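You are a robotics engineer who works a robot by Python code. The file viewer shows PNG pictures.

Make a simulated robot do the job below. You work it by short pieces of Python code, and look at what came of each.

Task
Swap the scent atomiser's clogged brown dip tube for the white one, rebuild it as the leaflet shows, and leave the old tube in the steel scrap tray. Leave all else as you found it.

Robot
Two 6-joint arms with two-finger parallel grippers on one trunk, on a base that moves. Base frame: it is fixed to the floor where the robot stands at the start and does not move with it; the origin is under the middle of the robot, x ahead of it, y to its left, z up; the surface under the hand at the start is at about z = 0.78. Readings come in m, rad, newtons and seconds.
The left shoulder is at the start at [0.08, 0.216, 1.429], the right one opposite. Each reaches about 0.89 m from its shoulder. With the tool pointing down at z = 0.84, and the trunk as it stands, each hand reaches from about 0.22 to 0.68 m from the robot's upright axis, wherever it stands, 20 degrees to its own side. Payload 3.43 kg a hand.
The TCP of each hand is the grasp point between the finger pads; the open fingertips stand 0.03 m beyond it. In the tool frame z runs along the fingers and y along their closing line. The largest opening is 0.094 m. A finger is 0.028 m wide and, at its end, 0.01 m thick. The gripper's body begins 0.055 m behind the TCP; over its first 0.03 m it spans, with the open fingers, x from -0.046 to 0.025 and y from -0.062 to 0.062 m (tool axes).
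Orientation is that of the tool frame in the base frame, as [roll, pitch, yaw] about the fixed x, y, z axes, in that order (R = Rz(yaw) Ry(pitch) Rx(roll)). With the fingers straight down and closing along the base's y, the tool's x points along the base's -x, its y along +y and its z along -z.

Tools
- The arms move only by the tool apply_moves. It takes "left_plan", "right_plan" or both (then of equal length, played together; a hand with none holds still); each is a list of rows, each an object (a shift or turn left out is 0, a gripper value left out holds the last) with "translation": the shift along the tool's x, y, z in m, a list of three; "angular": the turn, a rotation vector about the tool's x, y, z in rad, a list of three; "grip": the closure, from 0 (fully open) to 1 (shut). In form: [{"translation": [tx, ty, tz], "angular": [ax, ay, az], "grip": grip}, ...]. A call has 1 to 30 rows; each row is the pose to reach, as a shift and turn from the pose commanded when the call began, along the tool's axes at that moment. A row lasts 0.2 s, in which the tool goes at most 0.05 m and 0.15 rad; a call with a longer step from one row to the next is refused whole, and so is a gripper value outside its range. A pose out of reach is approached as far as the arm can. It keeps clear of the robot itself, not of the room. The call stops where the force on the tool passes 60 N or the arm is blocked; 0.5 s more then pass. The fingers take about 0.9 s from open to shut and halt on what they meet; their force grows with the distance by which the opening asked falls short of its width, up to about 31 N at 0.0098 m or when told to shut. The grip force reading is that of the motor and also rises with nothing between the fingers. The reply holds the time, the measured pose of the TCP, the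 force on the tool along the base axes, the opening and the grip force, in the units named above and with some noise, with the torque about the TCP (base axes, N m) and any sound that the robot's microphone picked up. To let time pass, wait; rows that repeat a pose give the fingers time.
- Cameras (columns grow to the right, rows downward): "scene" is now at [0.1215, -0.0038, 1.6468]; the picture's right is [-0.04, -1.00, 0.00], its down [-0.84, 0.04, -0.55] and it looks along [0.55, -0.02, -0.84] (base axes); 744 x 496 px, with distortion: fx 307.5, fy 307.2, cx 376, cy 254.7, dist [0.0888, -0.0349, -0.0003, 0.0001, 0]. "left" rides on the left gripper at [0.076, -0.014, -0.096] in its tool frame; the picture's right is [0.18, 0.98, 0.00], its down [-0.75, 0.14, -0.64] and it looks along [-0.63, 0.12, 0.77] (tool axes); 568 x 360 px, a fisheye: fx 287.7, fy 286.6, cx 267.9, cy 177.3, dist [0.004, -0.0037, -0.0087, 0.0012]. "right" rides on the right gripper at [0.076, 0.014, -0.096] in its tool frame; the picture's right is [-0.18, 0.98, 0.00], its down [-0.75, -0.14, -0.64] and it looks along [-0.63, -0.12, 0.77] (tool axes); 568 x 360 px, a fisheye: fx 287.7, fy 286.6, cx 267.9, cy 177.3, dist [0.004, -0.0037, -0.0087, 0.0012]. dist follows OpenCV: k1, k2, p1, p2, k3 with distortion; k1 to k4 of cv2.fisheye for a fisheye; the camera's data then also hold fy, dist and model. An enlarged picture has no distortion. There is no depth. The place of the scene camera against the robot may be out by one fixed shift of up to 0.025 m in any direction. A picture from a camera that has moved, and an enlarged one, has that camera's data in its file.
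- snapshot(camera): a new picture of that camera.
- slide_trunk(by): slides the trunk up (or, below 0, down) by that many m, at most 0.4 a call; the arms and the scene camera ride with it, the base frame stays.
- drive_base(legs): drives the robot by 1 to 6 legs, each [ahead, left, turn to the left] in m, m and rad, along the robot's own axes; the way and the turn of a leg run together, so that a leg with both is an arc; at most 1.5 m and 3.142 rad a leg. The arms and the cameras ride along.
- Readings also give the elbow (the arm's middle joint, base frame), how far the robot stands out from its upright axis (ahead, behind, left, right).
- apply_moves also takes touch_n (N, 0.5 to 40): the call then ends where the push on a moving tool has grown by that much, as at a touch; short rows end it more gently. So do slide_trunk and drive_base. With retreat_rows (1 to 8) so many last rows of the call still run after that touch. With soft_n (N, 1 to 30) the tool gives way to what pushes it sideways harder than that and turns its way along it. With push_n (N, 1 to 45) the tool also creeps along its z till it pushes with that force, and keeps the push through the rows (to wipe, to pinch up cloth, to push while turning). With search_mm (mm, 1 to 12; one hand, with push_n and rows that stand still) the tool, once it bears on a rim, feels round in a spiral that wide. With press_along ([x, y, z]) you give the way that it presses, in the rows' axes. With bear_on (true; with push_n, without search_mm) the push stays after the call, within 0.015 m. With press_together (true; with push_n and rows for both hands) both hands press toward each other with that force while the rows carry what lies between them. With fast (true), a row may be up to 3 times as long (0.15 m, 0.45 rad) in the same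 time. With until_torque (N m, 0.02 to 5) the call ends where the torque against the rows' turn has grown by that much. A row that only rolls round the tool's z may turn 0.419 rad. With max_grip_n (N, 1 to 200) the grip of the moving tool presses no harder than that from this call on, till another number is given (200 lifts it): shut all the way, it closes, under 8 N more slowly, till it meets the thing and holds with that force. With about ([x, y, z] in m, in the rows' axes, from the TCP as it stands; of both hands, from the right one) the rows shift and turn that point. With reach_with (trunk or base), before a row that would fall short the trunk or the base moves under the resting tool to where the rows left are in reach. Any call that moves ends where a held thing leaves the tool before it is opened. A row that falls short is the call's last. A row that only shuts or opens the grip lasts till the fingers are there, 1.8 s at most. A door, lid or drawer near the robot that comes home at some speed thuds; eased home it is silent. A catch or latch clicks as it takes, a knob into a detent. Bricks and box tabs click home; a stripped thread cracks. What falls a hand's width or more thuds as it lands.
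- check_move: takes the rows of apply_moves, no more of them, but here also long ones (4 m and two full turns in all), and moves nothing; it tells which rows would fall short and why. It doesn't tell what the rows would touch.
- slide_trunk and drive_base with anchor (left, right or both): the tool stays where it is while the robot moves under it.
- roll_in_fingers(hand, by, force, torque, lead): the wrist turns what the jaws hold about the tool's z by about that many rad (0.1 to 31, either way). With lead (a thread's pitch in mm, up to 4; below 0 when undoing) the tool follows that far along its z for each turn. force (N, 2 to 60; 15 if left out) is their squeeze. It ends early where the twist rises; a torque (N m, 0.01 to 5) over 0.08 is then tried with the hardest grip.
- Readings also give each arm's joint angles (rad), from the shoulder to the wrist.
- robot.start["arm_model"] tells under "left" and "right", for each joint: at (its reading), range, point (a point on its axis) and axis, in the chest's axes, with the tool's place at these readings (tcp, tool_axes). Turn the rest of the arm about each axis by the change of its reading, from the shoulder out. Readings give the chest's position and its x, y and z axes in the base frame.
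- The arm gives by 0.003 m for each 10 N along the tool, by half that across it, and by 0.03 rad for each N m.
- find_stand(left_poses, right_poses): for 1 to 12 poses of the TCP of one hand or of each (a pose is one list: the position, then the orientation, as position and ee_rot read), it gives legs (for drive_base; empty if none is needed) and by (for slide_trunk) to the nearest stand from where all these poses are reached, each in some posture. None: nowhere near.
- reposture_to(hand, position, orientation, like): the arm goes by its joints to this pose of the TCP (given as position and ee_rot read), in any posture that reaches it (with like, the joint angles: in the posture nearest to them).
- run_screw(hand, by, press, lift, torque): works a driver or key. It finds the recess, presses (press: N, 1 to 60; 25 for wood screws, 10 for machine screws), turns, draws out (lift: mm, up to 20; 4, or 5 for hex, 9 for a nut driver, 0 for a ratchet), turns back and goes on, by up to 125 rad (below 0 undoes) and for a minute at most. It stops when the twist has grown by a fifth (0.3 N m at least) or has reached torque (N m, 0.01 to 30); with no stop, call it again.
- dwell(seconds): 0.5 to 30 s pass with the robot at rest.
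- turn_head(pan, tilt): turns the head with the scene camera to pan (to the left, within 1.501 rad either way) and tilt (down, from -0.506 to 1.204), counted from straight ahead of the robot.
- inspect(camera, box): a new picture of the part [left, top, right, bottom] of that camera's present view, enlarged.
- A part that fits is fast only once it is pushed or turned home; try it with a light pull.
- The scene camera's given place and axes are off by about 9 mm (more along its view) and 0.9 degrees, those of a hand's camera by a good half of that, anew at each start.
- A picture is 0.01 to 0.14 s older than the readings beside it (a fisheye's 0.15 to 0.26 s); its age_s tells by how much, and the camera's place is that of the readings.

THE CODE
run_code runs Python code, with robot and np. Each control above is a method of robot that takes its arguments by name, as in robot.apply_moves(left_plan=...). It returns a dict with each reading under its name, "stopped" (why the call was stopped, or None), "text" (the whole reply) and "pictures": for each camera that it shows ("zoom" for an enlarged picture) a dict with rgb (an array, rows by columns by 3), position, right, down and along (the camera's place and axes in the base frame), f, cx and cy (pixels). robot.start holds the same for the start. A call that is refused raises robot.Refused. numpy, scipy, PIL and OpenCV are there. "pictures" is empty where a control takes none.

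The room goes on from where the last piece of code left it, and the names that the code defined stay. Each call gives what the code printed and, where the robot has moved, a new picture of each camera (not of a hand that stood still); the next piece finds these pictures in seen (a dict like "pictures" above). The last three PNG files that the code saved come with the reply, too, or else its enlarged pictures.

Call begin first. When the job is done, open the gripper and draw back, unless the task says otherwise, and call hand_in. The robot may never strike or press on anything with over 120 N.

Request:
begin()

```text
The code runs in /workdir/runs/start0.
t: 0.0
left_position: [0.4953, 0.3652, 0.9827]
left_ee_rot: [-3.141, -0.001, 3.141]
left_wrist_force: [-0.3, -0.5, 0.4]
left_moment: [0.02, 0.02, 0.0]
left_opening: 0.0942
left_grasp_force: 0.2
left_joint angles: [0.344, 0.281, 0.0, 1.714, 0.0, -1.995, -0.344]
left_elbow: [0.208, 0.2613, 1.0883]
right_position: [0.6568, -0.0807, 1.0625]
right_ee_rot: [-3.14, -0.001, -3.141]
right_wrist_force: [0.2, 0.2, -0.4]
right_moment: [0.01, 0.02, -0.01]
right_opening: 0.094
right_grasp_force: 0.1
right_joint angles: [-0.229, 0.777, 0.0, 1.134, 0.0, -1.911, 0.229]
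right_elbow: [0.3539, -0.153, 1.1978]
trunk travel left (down, up): [-0.76, 0.08]
robot x, y, heading: [0.0005, -0.001, 0.001]
stands out: [0.703, 0.332, 0.426, 0.304]
chest position: [0.0009, 0.0002, 1.4286]
chest axes: [[1.0, 0.0, -0.0003], [0.0, 1.0, -0.0001], [0.0003, 0.0001, 1.0]]
head pan, tilt: [-0.042, 0.99]
at 0 s; pictures: scene, right, left
```

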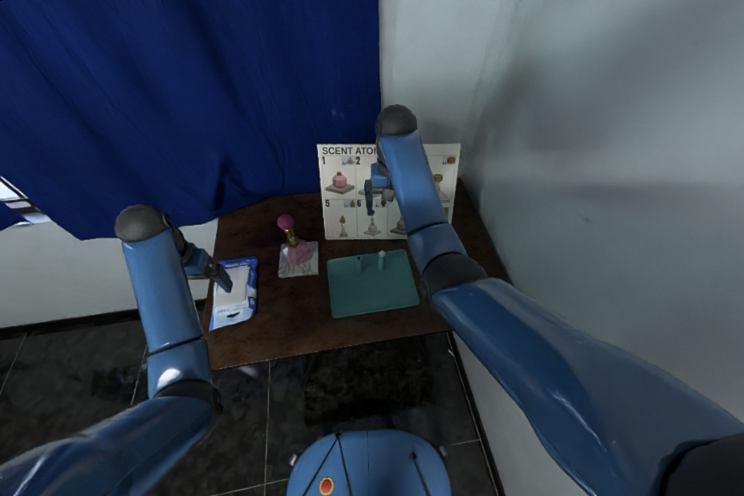

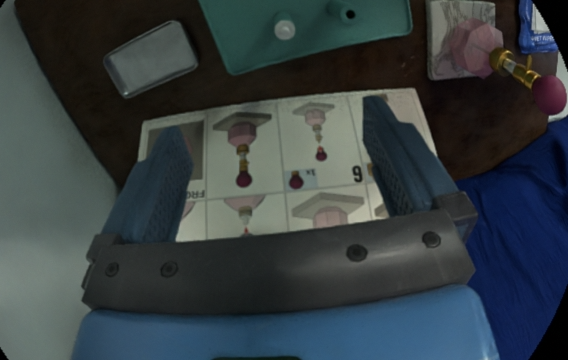

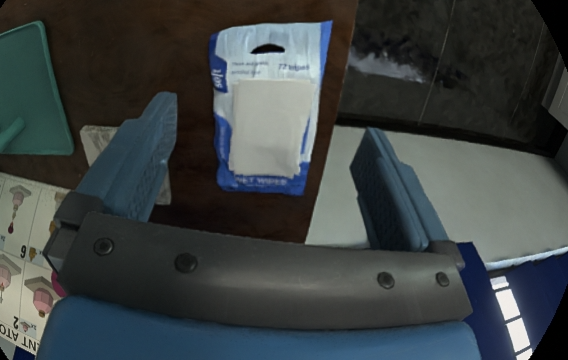

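```python
s=robot.start
print(s.keys())
for k,v in s['pictures'].items():
    print(k,{a:(b if a!='rgb' else b.shape) for a,b in v.items()})
print(s['arm_model'])
r=robot.inspect(camera='scene',box=[260,130,480,330])
print(r['text'])
```

```text
dict_keys(['stopped', 'text', 't', 'left_position', 'left_ee_rot', 'left_wrist_force', 'left_moment', 'left_opening', 'left_grasp_force', 'left_joint angles', 'left_elbow', 'right_position', 'right_ee_rot', 'right_wrist_force', 'right_moment', 'right_opening', 'right_grasp_force', 'right_joint angles', 'right_elbow', 'trunk travel left (down, up)', 'robot x, y, heading', 'stands out', 'chest position', 'chest axes', 'head pan, tilt', 'pictures', 'arm_model'])
scene {'position': array([ 0.1215, -0.0038,  1.6468]), 'right': array([-4.260e-02, -9.991e-01,  1.000e-04]), 'down': array([-0.8351,  0.0356, -0.5489]), 'along': array([ 0.5484, -0.0235, -0.8359]), 'f': 307.5, 'cx': 376.0, 'cy': 254.7, 'fy': 307.2, 'dist': array([ 0.0888, -0.0349, -0.0003,  0.0001,  0.    ]), 'model': 'radial', 'age_s': 0.029, 'rgb': (496, 744, 3)}
right {'position': array([ 0.5811, -0.0679,  1.1589]), 'right': array([0.1847, 0.9828, 0.0021]), 'down': array([ 0.7545, -0.1432,  0.6406]), 'along': array([ 0.6298, -0.1167, -0.7679]), 'f': 287.7, 'cx': 267.9, 'cy': 177.3, 'fy': 286.6, 'dist': array([ 0.004 , -0.0037, -0.0087,  0.0012]), 'model': 'fisheye', 'age_s': 0.207, 'rgb': (360, 568, 3)}
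left {'position': array([0.4206, 0.35  , 1.0798]), 'right': array([-0.1852,  0.9827,  0.0013]), 'down': array([0.754 , 0.1412, 0.6415]), 'along': array([ 0.6303,  0.1198, -0.7671]), 'f': 287.7, 'cx': 267.9, 'cy': 177.3, 'fy': 286.6, 'dist': array([ 0.004 , -0.0037, -0.0087,  0.0012]), 'model': 'fisheye', 'age_s': 0.178, 'rgb': (360, 568, 3)}
{'left': {'at': [0.34383, 0.281, 0.0, 1.71322, 0.0, -1.99421, -0.34383], 'range': [[-1.8675, 1.8675], [-1.15192, 2.16421], [0.0, 0.0], [0.03491, 2.56563], [-2.86234, 2.86234], [-2.00713, 2.00713], [-3.00197, 3.00197]], 'point': [[0.0796, 0.2155, 0.1021], [0.0796, 0.2155, 0.0002], [0.108, 0.2257, -0.1042], [0.2078, 0.2614, -0.3377], [0.3094, 0.2978, -0.3296], [0.4947, 0.3641, -0.2408], [0.4947, 0.3642, -0.3108]], 'axis': [[-0.0003, -0.0001, 1.0], [0.3371, -0.9415, 0.0], [0.0, 0.0, 0.0], [0.3371, -0.9415, 0.0], [-0.8582, -0.3073, -0.4112], [0.3371, -0.9415, 0.0], [-0.0003, -0.0001, 1.0]], 'slides': [False, False, False, False, False, False, False], 'tcp': [0.4947, 0.3642, -0.4458], 'tool_axes': [[-1.0, 0.0, -0.0003], [0.0, 1.0, 0.0001], [0.0003, 0.0001, -1.0]]}, 'right': {'at': [-0.22899, 0.77702, 0.0, 1.13377, 0.0, -1.91079, 0.22899], 'range': [[-1.8675, 1.8675], [-1.15192, 2.16421], [0.0, 0.0], [0.03491, 2.56563], [-2.86234, 2.86234], [-2.00713, 2.00713], [-3.00197, 3.00197]], 'point': [[0.0796, -0.2157, 0.1021], [0.0796, -0.2157, 0.0002], [0.1539, -0.1984, -0.0773], [0.3529, -0.152, -0.2322], [0.4582, -0.1275, -0.2331], [0.6565, -0.0813, -0.1611], [0.6565, -0.0813, -0.2311]], 'axis': [[0.0003, 0.0001, -1.0], [0.2269, -0.9739, 0.0], [0.0, 0.0, 0.0], [0.2269, -0.9739, 0.0], [0.9181, 0.2139, 0.3338], [0.2269, -0.9739, 0.0], [0.0003, 0.0, -1.0]], 'slides': [False, False, False, False, False, False, False], 'tcp': [0.6565, -0.0813, -0.3661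], 'tool_axes': [[-1.0, 0.0, -0.0003], [0.0, 1.0, 0.0], [0.0003, 0.0, -1.0]]}}
2.52 times; it has an f, cx and cy of its own
at 0 s; pictures: 002_zoom.png
```

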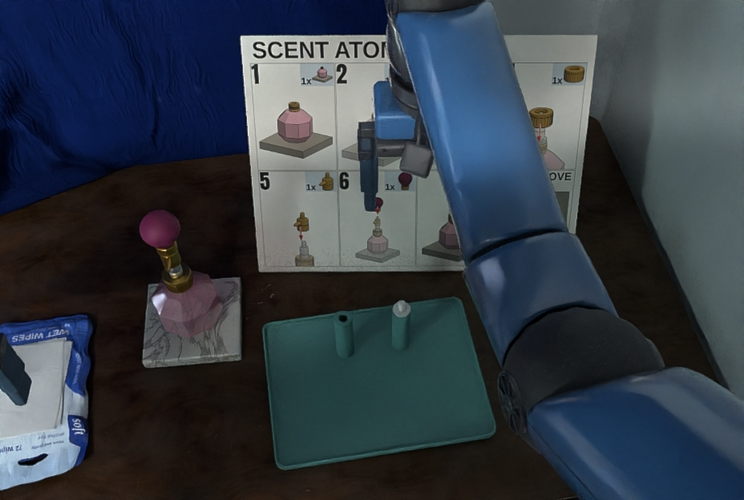

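```python
import cv2, time
from PIL import Image
from scipy.spatial.transform import Rotation as Rot
np.set_printoptions(precision=4,suppress=True,linewidth=160)
ST=dict(robot.start)
def upd(r):
    for k,v in r.items():
        if k not in('pictures',): ST[k]=v
    return r
def pose(h):
    return np.array(ST[h+'_position'],float), Rot.from_euler('xyz',ST[h+'_ee_rot']).as_matrix()
def ray(p,u,v):
    f=p['f'];fy=p.get('fy',f)
    K=np.array([[f,0,p['cx']],[0,fy,p['cy']],[0,0,1.]])
    pt=np.array([[[u,v]]],float)
    m=p.get('model')
    if m=='fisheye': x,y=cv2.fisheye.undistortPoints(pt,K,np.array(p['dist'],float))[0,0]
    elif m=='radial': x,y=cv2.undistortPoints(pt,K,np.array(p['dist'],float))[0,0]
    else: x,y=(u-p['cx'])/f,(v-p['cy'])/fy
    d=x*np.array(p['right'])+y*np.array(p['down'])+np.array(p['along'])
    return np.array(p['position']),d/np.linalg.norm(d)
def onz(p,u,v,z):
    o,d=ray(p,u,v); return o+d*(z-o[2])/d[2]
def proj(p,X):
    d=np.array(X,float)-p['position']
    c=np.array([d@p['right'],d@p['down'],d@p['along']])
    f=p['f'];fy=p.get('fy',f)
    K=np.array([[f,0,p['cx']],[0,fy,p['cy']],[0,0,1.]])
    m=p.get('model')
    if m=='fisheye': return cv2.fisheye.projectPoints(c.reshape(1,1,3),np.zeros(3),np.zeros(3),K,np.array(p['dist'],float))[0][0,0]
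    if m=='radial': return cv2.projectPoints(c.reshape(1,1,3),np.zeros(3),np.zeros(3),K,np.array(p['dist'],float))[0][0,0]
    return np.array([f*c[0]/c[2]+p['cx'],fy*c[1]/c[2]+p['cy']])
def tri(rays):
    A=np.zeros((3,3));b=np.zeros(3)
    for o,d in rays:
        M=np.eye(3)-np.outer(d,d);A+=M;b+=M@o
    X=np.linalg.solve(A,b)
    return X,[float(np.linalg.norm(np.cross(X-o,d))) for o,d in rays]
S=robot.start['pictures']['scene'];Rr=robot.start['pictures']['right'];L=robot.start['pictures']['left']
print('bulb',tri([ray(S,285.5,221.5),ray(Rr,549,94)]))
print('white',tri([ray(S,382,253.5),ray(Rr,285,29)]))
print('hole',tri([ray(S,358.5,257.5),ray(Rr,351,14)]))
print('tray corner',tri([ray(S,405,250),ray(Rr,232,74)]))
for n,uv in dict(fl=(213,369),fr=(452,331),br=(459,178),r=(514,284),bl=(219,218),l1=(325,239),l2=(450,239)).items(): print(n,onz(S,*uv,0.78))
print(onz(Rr,150,58,0.78))
print('wall floor', onz(S,450,340,0),onz(S,500,490,0))
print(tri([ray(S,317,144),ray(L,10,359)]))
```

```text
bulb (array([0.6959, 0.2301, 0.9528]), [0.005023053875505168, 0.005023053875505359])
white (array([ 0.638 , -0.0523,  0.8626]), [0.00807690454802031, 0.008076904548020316])
hole (array([0.6355, 0.0212, 0.8438]), [0.008084283356990855, 0.008084283356990832])
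tray corner (array([ 0.6939, -0.1304,  0.7989]), [0.005549493409578142, 0.005549493409578147])
fl [0.3464 0.4185 0.78  ]
fr [ 0.4185 -0.2352  0.78  ]
br [ 1.0412 -0.3738  0.78  ]
r [ 0.5622 -0.4543  0.78  ]
bl [0.871  0.5263 0.78  ]
l1 [0.7631 0.1464 0.78  ]
l2 [ 0.7444 -0.2875  0.78  ]
[ 0.648  -0.2466  0.78  ]
wall floor [ 0.637  -0.4236  0.    ] [ 0.0141 -0.5132  0.    ]
(array([0.8001, 0.1006, 1.1014]), [0.03499360162245998, 0.03499360162246026])
at 0 s; pictures: none, as the robot has not moved
```

```python
def Rdown(yaw=0.):
    return Rot.from_euler('z',yaw).as_matrix()@np.diag([-1.,1,-1])
CMD={h:pose(h) for h in('left','right')}
def rows_to(h,p=None,R=None,step=0.04,astep=0.12,grip=None,hold=0,n=None,frm=None):
    p0,R0=frm if frm is not None else CMD[h]
    p=p0 if p is None else np.array(p,float); R=R0 if R is None else R
    t=R0.T@(p-p0); a=Rot.from_matrix(R0.T@R).as_rotvec()
    if n is None: n=max(1,int(np.ceil(np.linalg.norm(t)/step-1e-9)),int(np.ceil(np.linalg.norm(a)/astep-1e-9)))
    rows=[{'translation':(t*i/n).tolist(),'angular':(a*i/n).tolist()} for i in range(1,n+1)]
    rows+= [dict(rows[-1]) for _ in range(hold)]
    if grip is not None:
        for r in rows: r['grip']=grip
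    return rows
def show(r,h=None):
    for hh in ([h] if h else ['left','right']):
        print(hh,'p',np.array(r[hh+'_position']),'rpy',np.array(r[hh+'_ee_rot']),'F',r[hh+'_wrist_force'],'M',r[hh+'_moment'],'open',r[hh+'_opening'],'gf',r[hh+'_grasp_force'])
    if r.get('stopped'): print('  STOPPED:',r['stopped'])
    for k in r:
        if 'sound' in k or 'heard' in k: print('  ',k,r[k])
def move(h,p=None,R=None,step=0.04,astep=0.12,grip=None,hold=0,quiet=False,**kw):
    CMD[h]=pose(h) if kw.pop('resync',False) else CMD[h]
    p0,R0=CMD[h]
    p=p0 if p is None else np.array(p,float); R=R0 if R is None else R
    rows=rows_to(h,p,R,step,astep,grip,hold)
    assert len(rows)<=30,len(rows)
    r=upd(robot.apply_moves(**{h+'_plan':rows},**kw))
    pm,Rm=pose(h)
    if r['stopped'] or np.linalg.norm(pm-p)>0.006: CMD[h]=(pm,Rm)
    else: CMD[h]=(p,R)
    if not quiet: show(r,h)
    return r
rows=rows_to('right',[0.42,-0.27,1.08],Rdown())
print(robot.check_move(right_plan=rows)['text'])
r=move('right',[0.42,-0.27,1.08],Rdown())
print(r['text'])
z=robot.inspect(camera='scene',box=[310,135,470,245])
```

```text
right hand would fall short: row 2, 3, 4, 5, 6, 7, 8 (row 2: joint 5 at its end (1 is at the shoulder); short by 0.037 m and 0.0 rad; no clear posture reaches the last pose from here; it does with the base -0.212 m ahead and 0.212 to the left; it does with the tool turned by [0.0, -0.524, 0.0] rad about the base axes; with reach_with the robot looks for a place from which the rows are in reach)
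right p [ 0.6255 -0.1047  1.0636] rpy [-3.14  -0.001 -3.141] F [-0.4, -0.5, -0.5] M [0.02, 0.04, -0.02] open 0.094 gf 0.1
t: 1.2
left_position: [0.4956, 0.3653, 0.9824]
left_ee_rot: [-3.141, -0.001, 3.141]
left_wrist_force: [0.0, -0.9, 0.6]
left_moment: [0.01, -0.01, -0.01]
left_opening: 0.0942
left_grasp_force: 0.0
left_joint angles: [0.344, 0.281, 0.0, 1.71, 0.0, -1.993, -0.344]
left_elbow: [0.208, 0.2613, 1.0883]
right_position: [0.6255, -0.1047, 1.0636]
right_ee_rot: [-3.14, -0.001, -3.141]
right_wrist_force: [-0.4, -0.5, -0.5]
right_moment: [0.02, 0.04, -0.02]
right_opening: 0.094
right_grasp_force: 0.1
right_joint angles: [-0.199, 0.668, 0.0, 1.342, 0.0, -2.011, 0.199]
right_elbow: [0.329, -0.167, 1.1641]
right hand out of reach, approached as far as the arm can: row 2 (row 2: joint 5 at its end (1 is at the shoulder); short by 0.036 m and 0.0 rad)
right joints allow a turn about the tool's z of: [2.793, -3.142]
trunk travel left (down, up): [-0.76, 0.08]
robot x, y, heading: [0.0006, -0.0009, 0.001]
stands out: [0.673, 0.332, 0.426, 0.304]
chest position: [0.0009, 0.0002, 1.4286]
chest axes: [[1.0, 0.0, -0.0002], [0.0, 1.0, 0.0], [0.0002, 0.0, 1.0]]
head pan, tilt: [-0.042, 0.99]
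at 1 s; pictures: scene, right, 005_zoom.png
```

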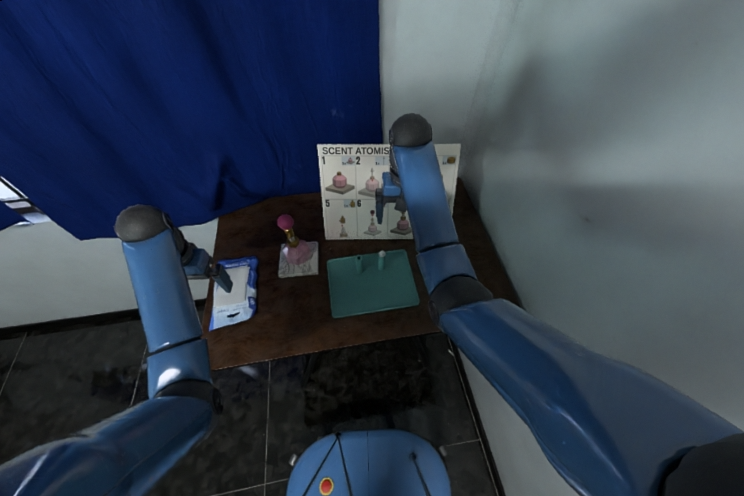

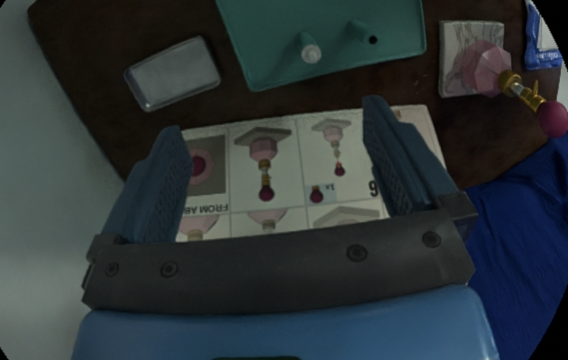

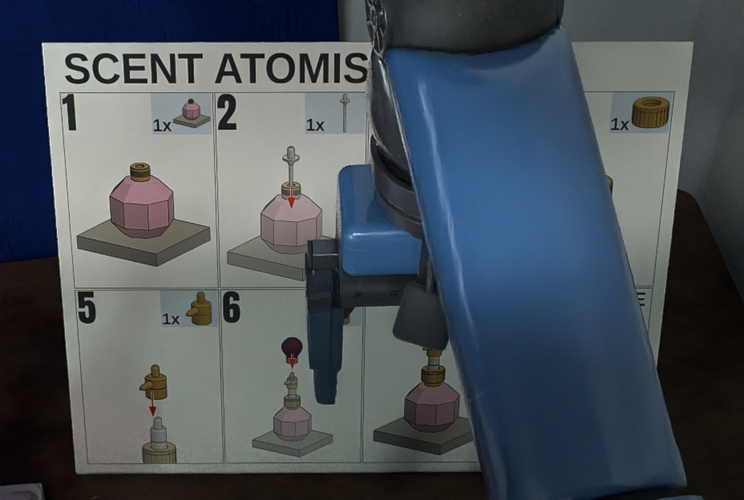

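```python
def Ry(a): return Rot.from_euler('y',a).as_matrix()
def Rz(a): return Rot.from_euler('z',a).as_matrix()
def Rx(a): return Rot.from_euler('x',a).as_matrix()
Rt=Ry(-0.7)@Rdown()
rows=rows_to('right',[0.42,-0.27,1.0],Rt)
c=robot.check_move(right_plan=rows);print(c['text'])
if 'fall short' not in c['text']:
    r=move('right',[0.42,-0.27,1.0],Rt)
    print(r['right_joint angles'],r['right_elbow'],r['stands out'])
    z=robot.inspect(camera='scene',box=[310,135,470,245])
```

```text
every row is in reach
right p [ 0.4209 -0.2699  0.9983] rpy [3.135 0.705 3.139] F [-0.1, -0.6, 0.0] M [0.01, 0.0, 0.0] open 0.094 gf 0.0
[0.265, -0.361, 0.0, 2.295, 0.185, -1.253, -0.26] [-0.0065, -0.1892, 1.0773] [0.545, 0.332, 0.426, 0.334]
at 4 s; pictures: scene, right, 009_zoom.png
```

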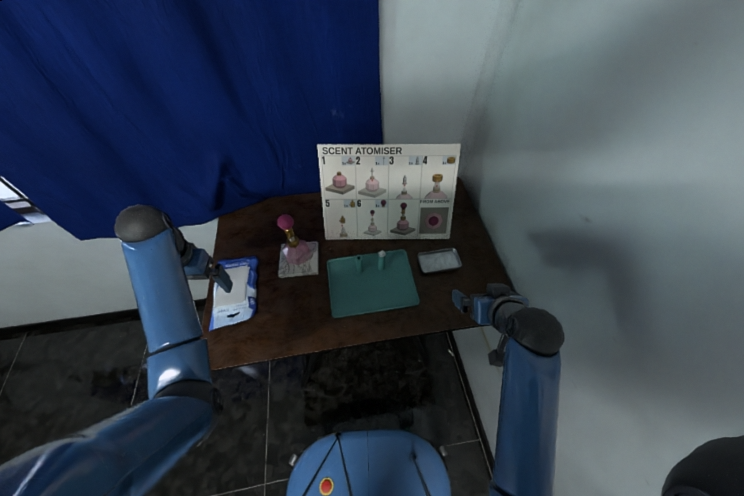

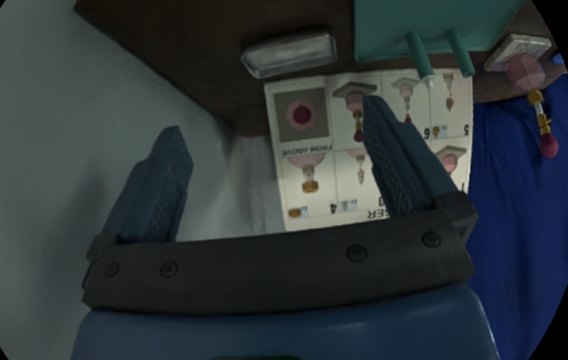

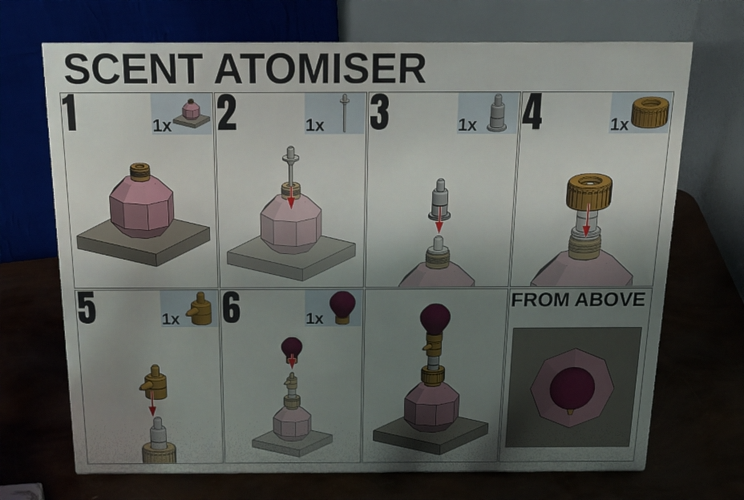

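```python
z1=robot.inspect(camera='scene',box=[385,152,460,202])
z2=robot.inspect(camera='scene',box=[320,192,395,242])
z3=robot.inspect(camera='scene',box=[383,192,458,242])
```

```text
at 4 s; pictures: 011_zoom.png, 012_zoom.png, 013_zoom.png
```

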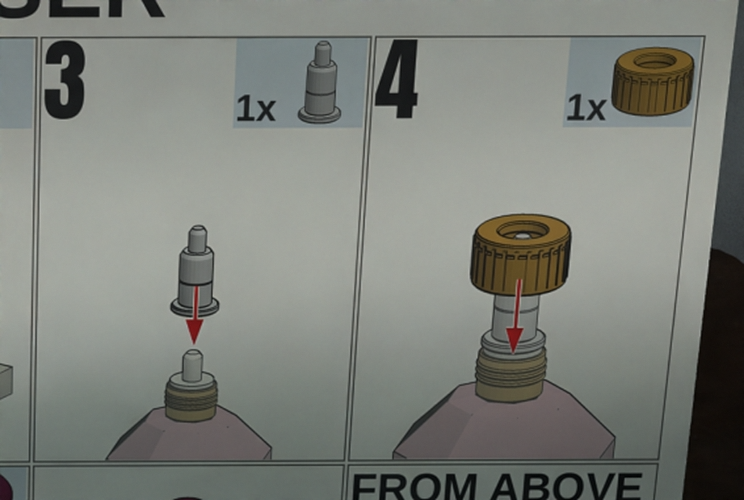

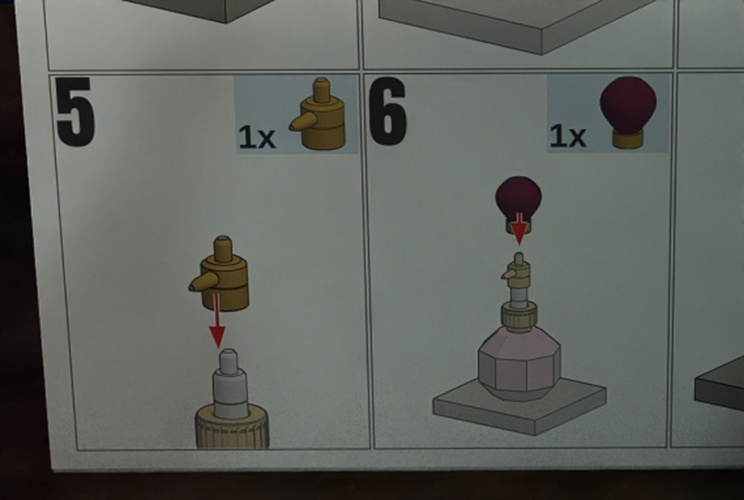

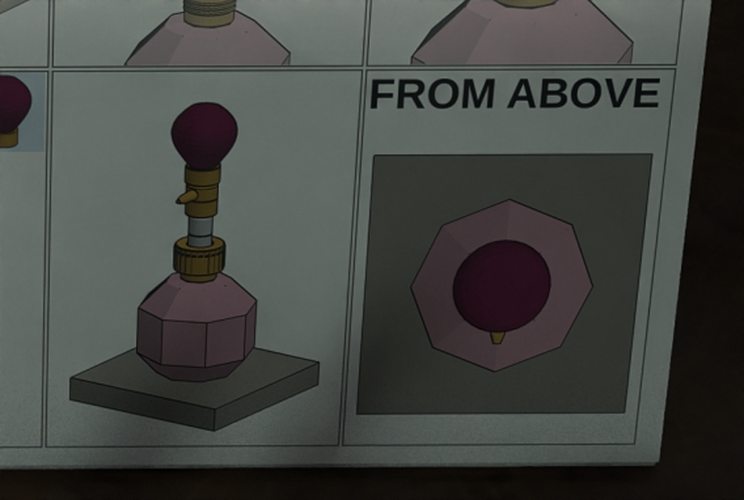

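```python
z4=robot.inspect(camera='scene',box=[245,208,350,282])
z5=robot.inspect(camera='scene',box=[320,235,470,325])
z6=robot.inspect(camera='scene',box=[318,152,393,202])
```

```text
at 4 s; pictures: 014_zoom.png, 015_zoom.png, 016_zoom.png
```

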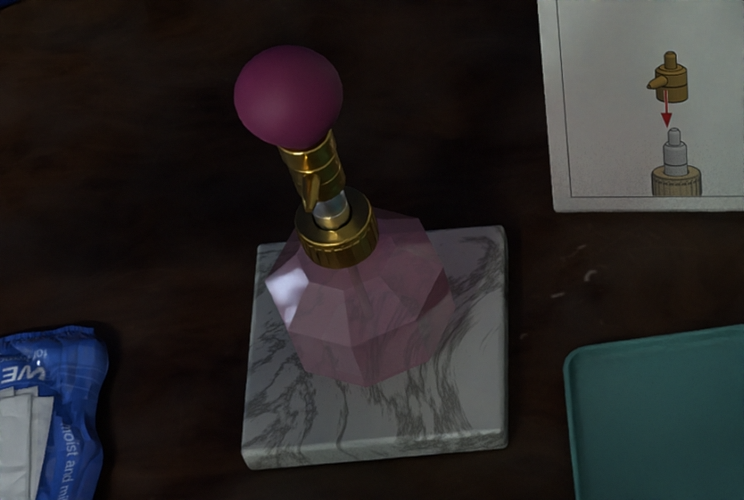

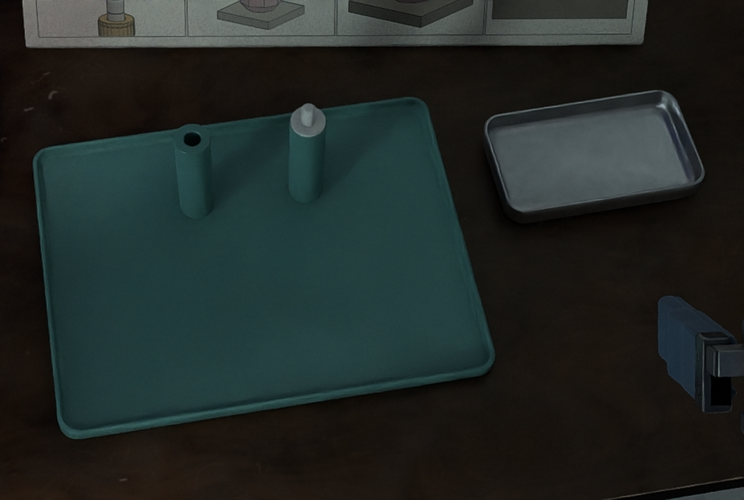

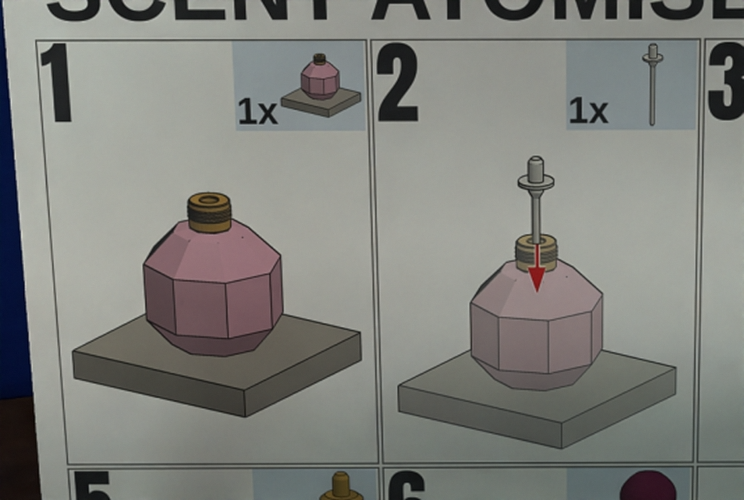

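```python
r=upd(robot.turn_head(pan=0.35,tilt=1.2))
im=r['pictures']['scene']['rgb']
def gam(im,g=0.6): return (255*(im/255.)**g).astype(np.uint8)
Image.fromarray(gam(im,0.55)).save('a.png')
```

```text
Traceback (most recent call last):
  File "code7", line 3, in <module>
    im=r['pictures']['scene']['rgb']
       ~~~~~~~~~~~~~^^^^^^^^^
KeyError: 'scene'
at 5 s; pictures: scene
```

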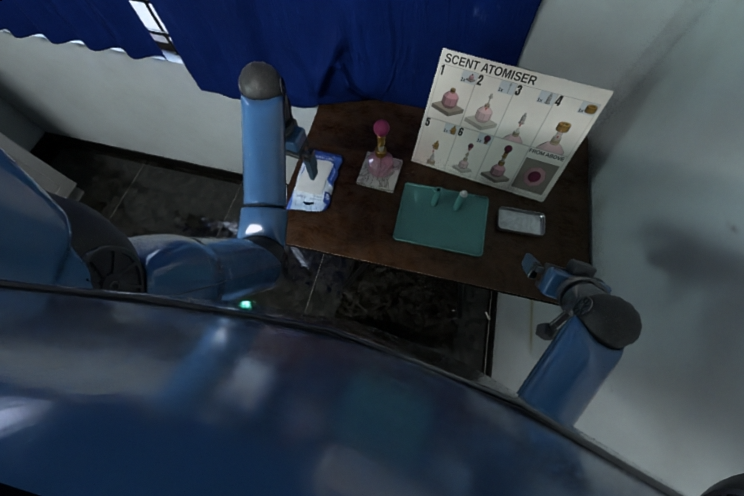

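```python
def gam(im,g=0.6): return (255*(im/255.)**g).astype(np.uint8)
r=upd(robot.turn_head(pan=0.0,tilt=0.99))
sn=robot.snapshot(camera='scene'); print(sn.keys(), sn['pictures'].keys())
Image.fromarray(gam(sn['pictures']['scene']['rgb'],0.5)).resize((1488,992),Image.LANCZOS).save('a.png')
AM=robot.start['arm_model']
def fk(h,q,allpts=False):
    m=AM[h]; T=np.eye(4); pts=[]
    for i in range(7):
        ax=np.array(m['axis'][i]); P=np.array(m['point'][i])
        pts.append((T@np.r_[P,1])[:3])
        if np.linalg.norm(ax)<0.5: continue
        R=Rot.from_rotvec(ax/np.linalg.norm(ax)*(q[i]-m['at'][i])).as_matrix()
        Ti=np.eye(4);Ti[:3,:3]=R;Ti[:3,3]=P-R@P
        T=T@Ti
    p=(T@np.r_[m['tcp'],1])[:3]; R=T[:3,:3]@np.array(m['tool_axes']).T
    return (p,R,pts) if allpts else (p,R)
from scipy.optimize import least_squares
def ik(h,p,R,chest,q0=None,head=0.):
    m=AM[h]; idx=[0,1,3,4,5,6]
    Rc=Rz(head); pl=Rc.T@(np.array(p)-np.array(chest)); Rl=Rc.T@R
    q0=np.array(m['at'] if q0 is None else q0,float)
    lo=np.array([m['range'][i][0] for i in idx]);hi=np.array([m['range'][i][1] for i in idx])
    def f(x):
        q=np.zeros(7);q[idx]=x
        a,b=fk(h,q)
        return np.r_[a-pl,0.2*Rot.from_matrix(b@Rl.T).as_rotvec()]
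    s=least_squares(f,np.clip(q0[idx],lo+1e-3,hi-1e-3),bounds=(lo,hi))
    q=np.zeros(7);q[idx]=s.x
    return q,float(np.linalg.norm(s.fun))
print(fk('right',ST['right_joint angles'])[0]+ST['chest position'],ST['right_position'])
for ch in ([0.13,0.2,1.43],[0.13,0.2,1.47],[0.13,0.2,1.50]):
    print(ch)
    for p in ([0.67,0.22,1.01],[0.67,0.22,0.87],[0.63,-0.05,0.85],[0.63,-0.05,0.97],[0.65,-0.25,0.81],[0.54,0.05,0.8],[0.54,0.05,0.93]):
        q,e=ik('right',p,Rdown(),ch);print('  ',p,q,round(e,4))
```

```text
dict_keys(['stopped', 'text', 'taken', 'pictures']) dict_keys(['scene'])
[ 0.4224 -0.2709  0.9987] [0.4211, -0.2699, 0.9984]
[0.13, 0.2, 1.43]
   [0.67, 0.22, 1.01] [-0.4733  0.5076  0.      1.4432  0.0002 -1.9511  0.4733] 0.0
   [0.67, 0.22, 0.87] [-0.4733  0.4848  0.      1.039   0.0001 -1.5241  0.4733] 0.0
   [0.63, -0.05, 0.85] [ 0.0814  0.185   0.      1.4209 -0.     -1.6062 -0.0814] 0.0
   [0.63, -0.05, 0.97] [ 0.0814  0.2196  0.      1.7538 -0.     -1.9737 -0.0814] 0.0
   [0.65, -0.25, 0.81] [ 0.489   0.4745  0.      0.8619 -0.0001 -1.3365 -0.489 ] 0.0
   [0.54, 0.05, 0.8] [-0.1963 -0.0384  0.      1.5312  0.0001 -1.493   0.1963] 0.0
   [0.54, 0.05, 0.93] [-0.1964 -0.0346  0.      1.9365  0.0001 -1.9022  0.1964] 0.0
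[0.13, 0.2, 1.47]
   [0.67, 0.22, 1.01] [-0.4733  0.4831  0.      1.3558  0.0002 -1.8392  0.4733] 0.0
   [0.67, 0.22, 0.87] [-0.4733  0.5243  0.      0.8441  0.0001 -1.3687  0.4733] 0.0
   [0.63, -0.05, 0.85] [ 0.0814  0.2028  0.      1.2706 -0.     -1.4737 -0.0814] 0.0
   [0.63, -0.05, 0.97] [ 0.0814  0.1948  0.      1.659  -0.     -1.8541 -0.0814] 0.0
   [0.65, -0.25, 0.81] [ 0.489   0.5795  0.      0.5383 -0.0001 -1.118  -0.489 ] 0.0
   [0.54, 0.05, 0.8] [-0.1963 -0.0085  0.      1.3689  0.0001 -1.3607  0.1963] 0.0
   [0.54, 0.05, 0.93] [-0.1964 -0.0513  0.      1.8277  0.0001 -1.7767  0.1964] 0.0
[0.13, 0.2, 1.5]
   [0.67, 0.22, 1.01] [-0.4733  0.4731  0.      1.2777  0.0001 -1.7511  0.4733] 0.0
   [0.67, 0.22, 0.87] [-0.4733  0.5878  0.      0.631   0.0002 -1.2191  0.4732] 0.0
   [0.63, -0.05, 0.85] [ 0.0814  0.2288  0.      1.1377 -0.     -1.3668 -0.0814] 0.0
   [0.63, -0.05, 0.97] [ 0.0814  0.1847  0.      1.5779 -0.     -1.7629 -0.0814] 0.0
   [0.65, -0.25, 0.81] [ 0.489   0.6915  0.      0.2178 -0.0002 -0.8817 -0.4889] 0.0096
   [0.54, 0.05, 0.8] [-0.1963  0.026   0.      1.2287  0.0001 -1.255   0.1963] 0.0
   [0.54, 0.05, 0.93] [-0.1963 -0.0549  0.      1.7375  0.0001 -1.6829  0.1964] 0.0
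at 6 s; pictures: scene, a.png
```

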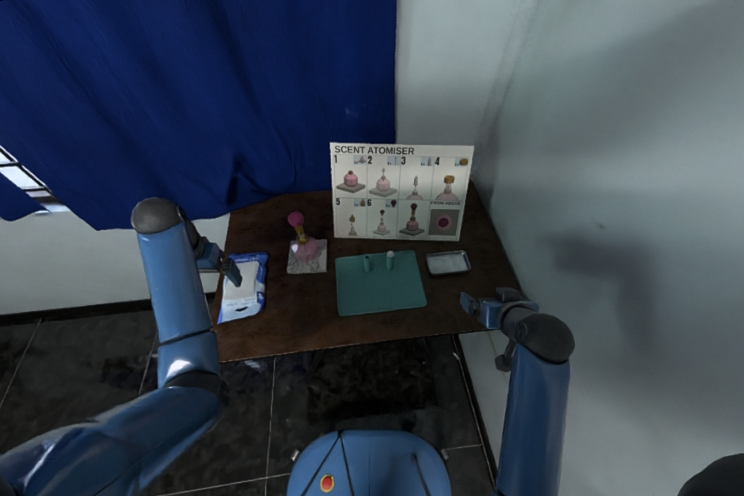

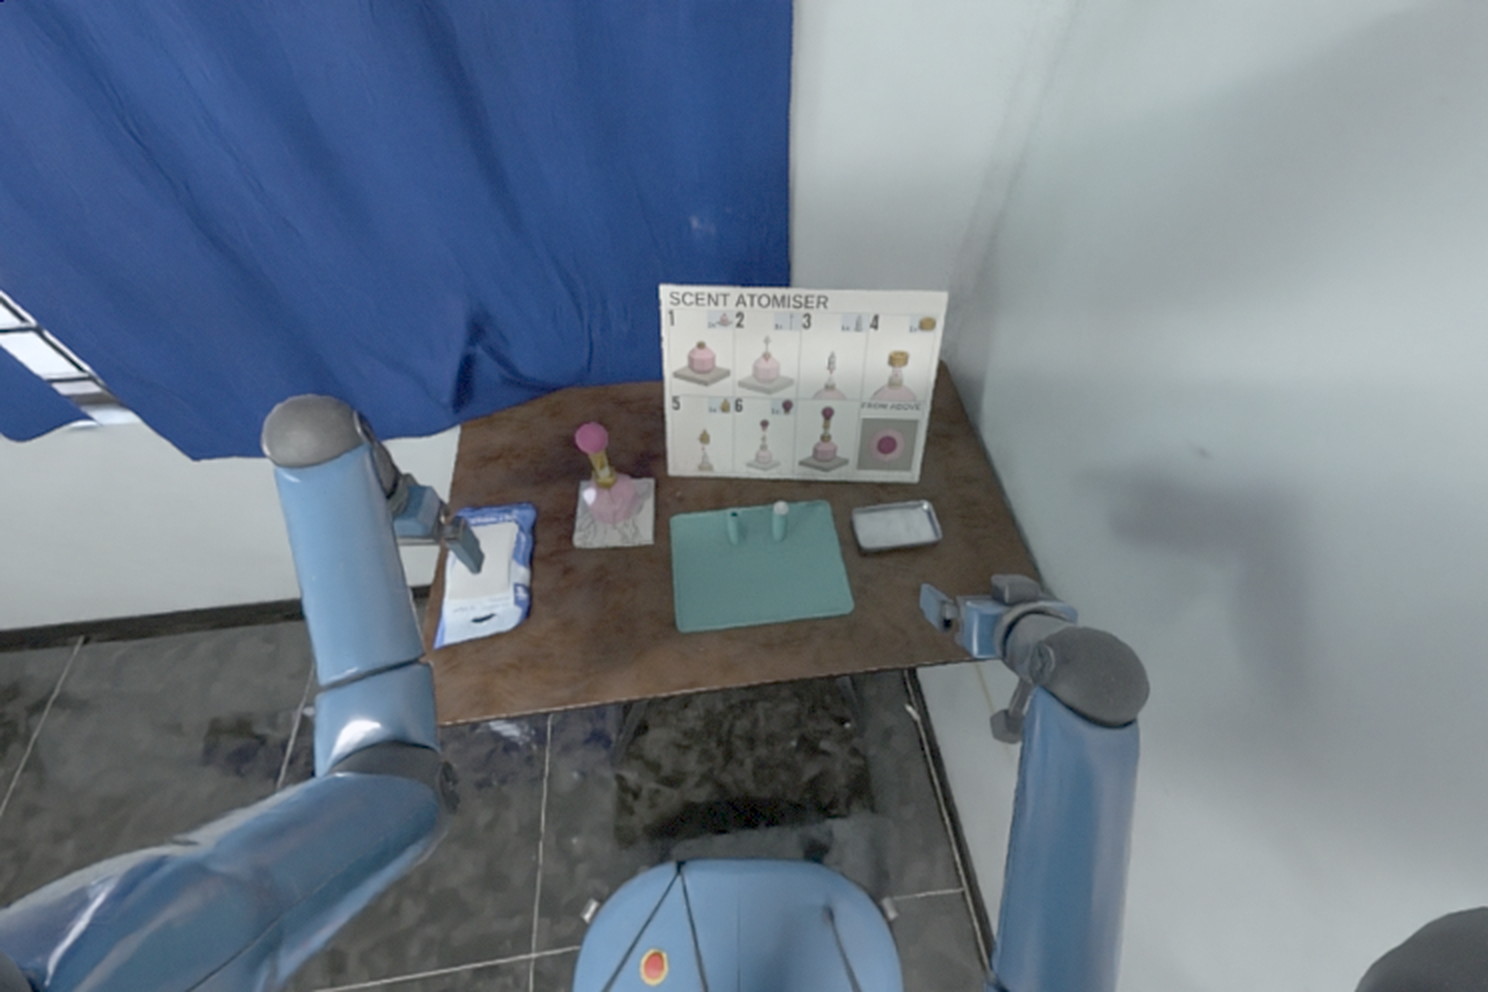

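```python
S1=sn['pictures']['scene']
z=robot.inspect(camera='scene',box=[260,320,480,466])['pictures']['zoom']
Image.fromarray(gam(z['rgb'],0.4)).save('a.png')
for uv in [(307,380),(430,365),(370,431)]: print(uv,onz(S1,*uv,0),onz(S1,*uv,0.3))
```

```text
(307, 380) [0.4524 0.3438 0.    ] [0.3921 0.2811 0.3   ]
(430, 365) [ 0.5227 -0.2773  0.    ] [ 0.4496 -0.2268  0.3   ]
(370, 431) [0.2352 0.0273 0.    ] [0.2144 0.0223 0.3   ]
at 6 s; pictures: a.png
```

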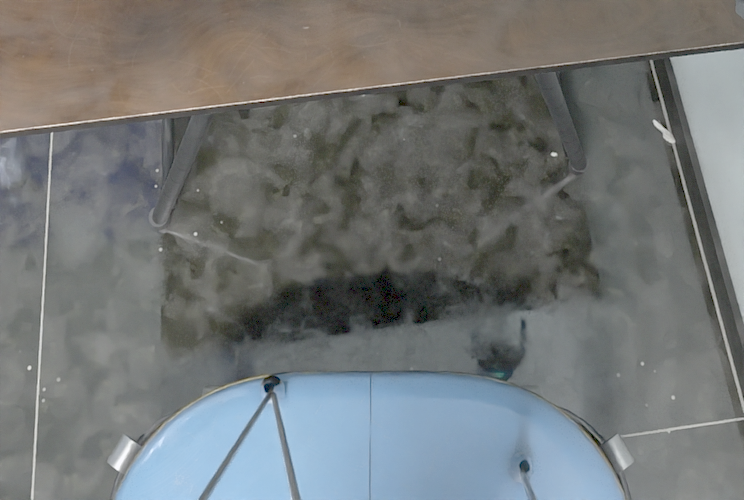

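```python
r=upd(robot.drive_base(legs=[[0.12,0.19,0.0]]))
print(r['text'])
CMD={h:pose(h) for h in('left','right')}
```

```text
t: 8.6
left_position: [0.61, 0.555, 0.9817]
left_ee_rot: [-3.139, -0.002, -3.136]
left_wrist_force: [-0.7, -0.1, 1.0]
left_moment: [-0.01, 0.01, -0.02]
left_opening: 0.0942
left_grasp_force: 0.1
left_joint angles: [0.344, 0.281, 0.0, 1.714, 0.0, -1.995, -0.344]
left_elbow: [0.3223, 0.4496, 1.0909]
right_position: [0.5393, -0.0818, 0.9983]
right_ee_rot: [3.136, 0.705, -3.136]
right_wrist_force: [0.0, 1.0, 0.3]
right_moment: [0.0, -0.01, -0.01]
right_opening: 0.094
right_grasp_force: 0.1
right_joint angles: [0.264, -0.361, 0.0, 2.295, 0.183, -1.253, -0.26]
right_elbow: [0.1077, -0.007, 1.0768]
trunk travel left (down, up): [-0.76, 0.08]
robot x, y, heading: [0.1158, 0.1852, 0.005]
stands out: [0.546, 0.412, 0.427, 0.349]
chest position: [0.1164, 0.1873, 1.4292]
chest axes: [[1.0, 0.0054, -0.0007], [-0.0055, 1.0, -0.001], [0.0007, 0.001, 1.0]]
head pan, tilt: [0.0, 0.991]
at 9 s; pictures: scene, right, left
```

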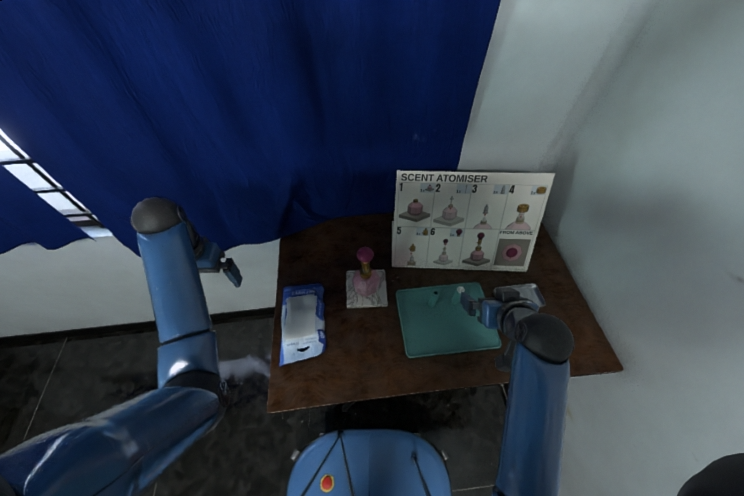

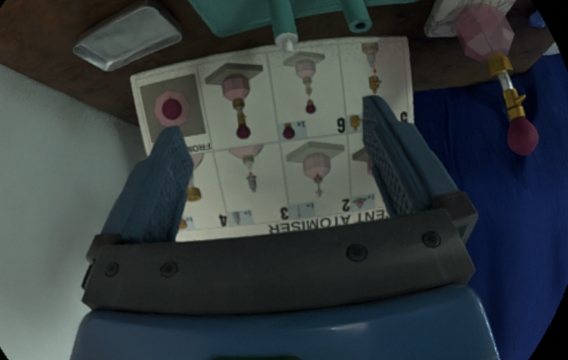

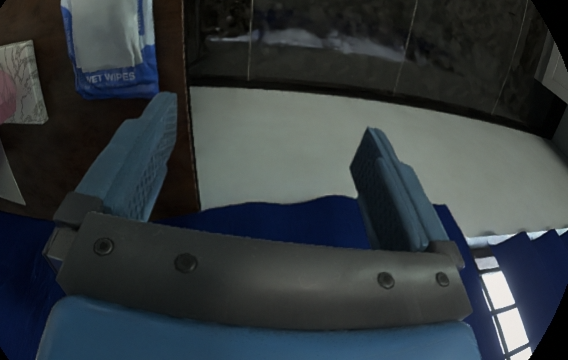

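```python
S2=seen['scene'];R2=seen['right']
za=robot.inspect(camera='scene',box=[305,235,429,318])['pictures']['zoom']
zb=robot.inspect(camera='right',box=[370,0,568,165])['pictures']['zoom']
print(za['f'],zb['f'],zb['rgb'].shape)
print('bulb',tri([ray(S,285.5,221.5),ray(S2,365.5,254.5)]),tri([ray(Rr,549,94),ray(R2,522,137)]))
```

```text
1853.3 270.5 (568, 568, 3)
bulb (array([0.6611, 0.2159, 1.0014]), [0.0004941981120042979, 0.0004941981120044299]) (array([0.6803, 0.1982, 0.9718]), [0.0005171469098467929, 0.0005171469098466607])
at 9 s; pictures: 025_zoom.png, 026_zoom.png
```

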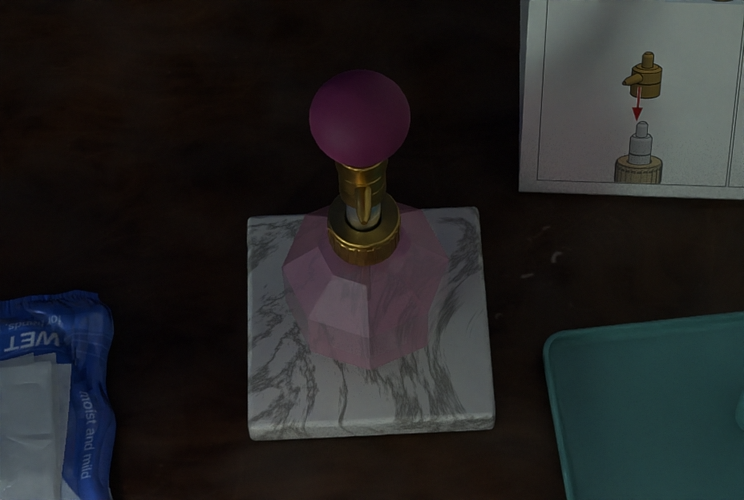

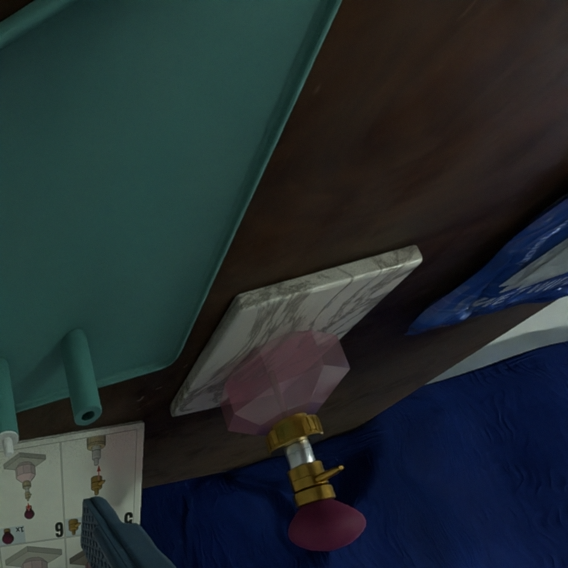

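```python
Rt=Rz(0.35)@Ry(-0.6)@Rdown()
tgt=[0.56,0.15,0.97]
print(robot.check_move(right_plan=rows_to('right',tgt,Rt))['text'])
r=move('right',tgt,Rt,hold=2)
print(r['right_joint angles'],r['right_elbow'])
```

```text
every row is in reach
right p [0.5624 0.1504 0.9691] rpy [-3.14   0.598 -2.792] F [0.6, -0.2, -0.3] M [0.0, -0.01, 0.01] open 0.094 gf 0.1
[-0.494, -0.152, 0.0, 2.073, -0.086, -1.33, 0.145] [0.1841, -0.0378, 1.0672]
at 11 s; pictures: scene, right
```

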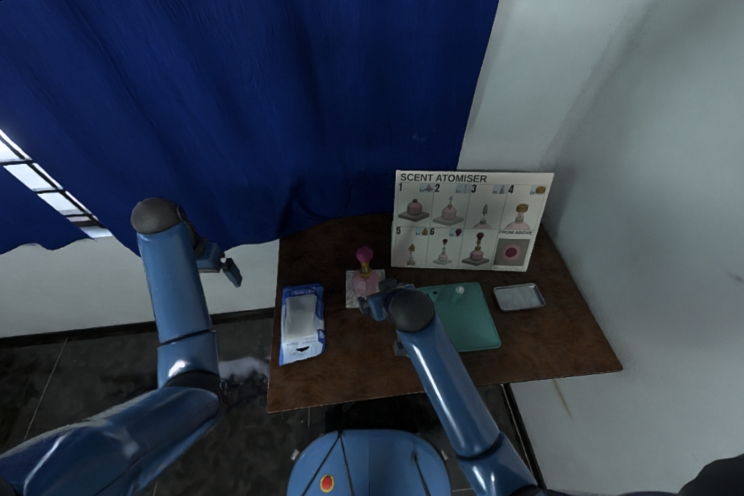

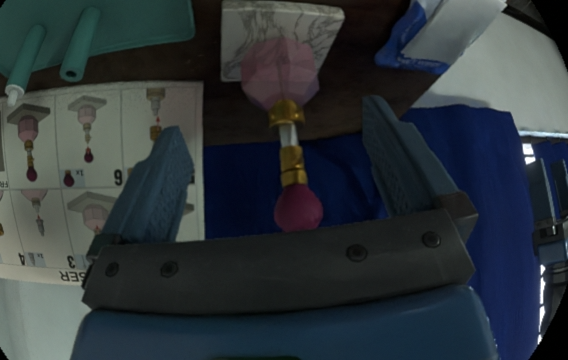

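```python
VIEWS=[]
def grab(h,box=None):
    if box is None: p=robot.snapshot(camera=h)['pictures'][h]
    else: p=robot.inspect(camera=h,box=[float(b) for b in box])['pictures']['zoom']
    p=dict(p); p['cam']=h
    if h!='scene': p['tcp']=pose(h)
    return p
def save(p,name='a.png',g=0.7,rot=False,scale=1):
    im=gam(p['rgb'],g)
    if rot: im=im[::-1,::-1]
    I=Image.fromarray(np.ascontiguousarray(im))
    if scale!=1: I=I.resize((int(I.width*scale),int(I.height*scale)),Image.LANCZOS)
    I.save(name)
v1=grab('right');VIEWS.append(v1)
z1=grab('right',[215,85,365,235]); print({k:v for k,v in z1.items() if k!='rgb'},z1['rgb'].shape)
save(z1,'a.png',rot=True,scale=1.6)
z2=grab('right',[240,80,335,175]); save(z2,'b.png',rot=True,scale=1.6);print(z2['f'])
```

```text
{'position': array([0.4467, 0.1223, 1.0077]), 'right': array([-0.1948,  0.9753,  0.1044]), 'down': array([ 0.2936, -0.0435,  0.9549]), 'along': array([ 0.9359,  0.2167, -0.2778]), 'f': 1014.8, 'cx': 196.9, 'cy': 352.5, 'age_s': 0.185, 'cam': 'right', 'tcp': (array([0.5624, 0.1504, 0.9691]), array([[-0.7765, -0.3417,  0.5295],
       [-0.2831,  0.9398,  0.1913],
       [-0.563 , -0.0013, -0.8265]]))} (568, 568, 3)
1615.2
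at 11 s; pictures: a.png, b.png
```

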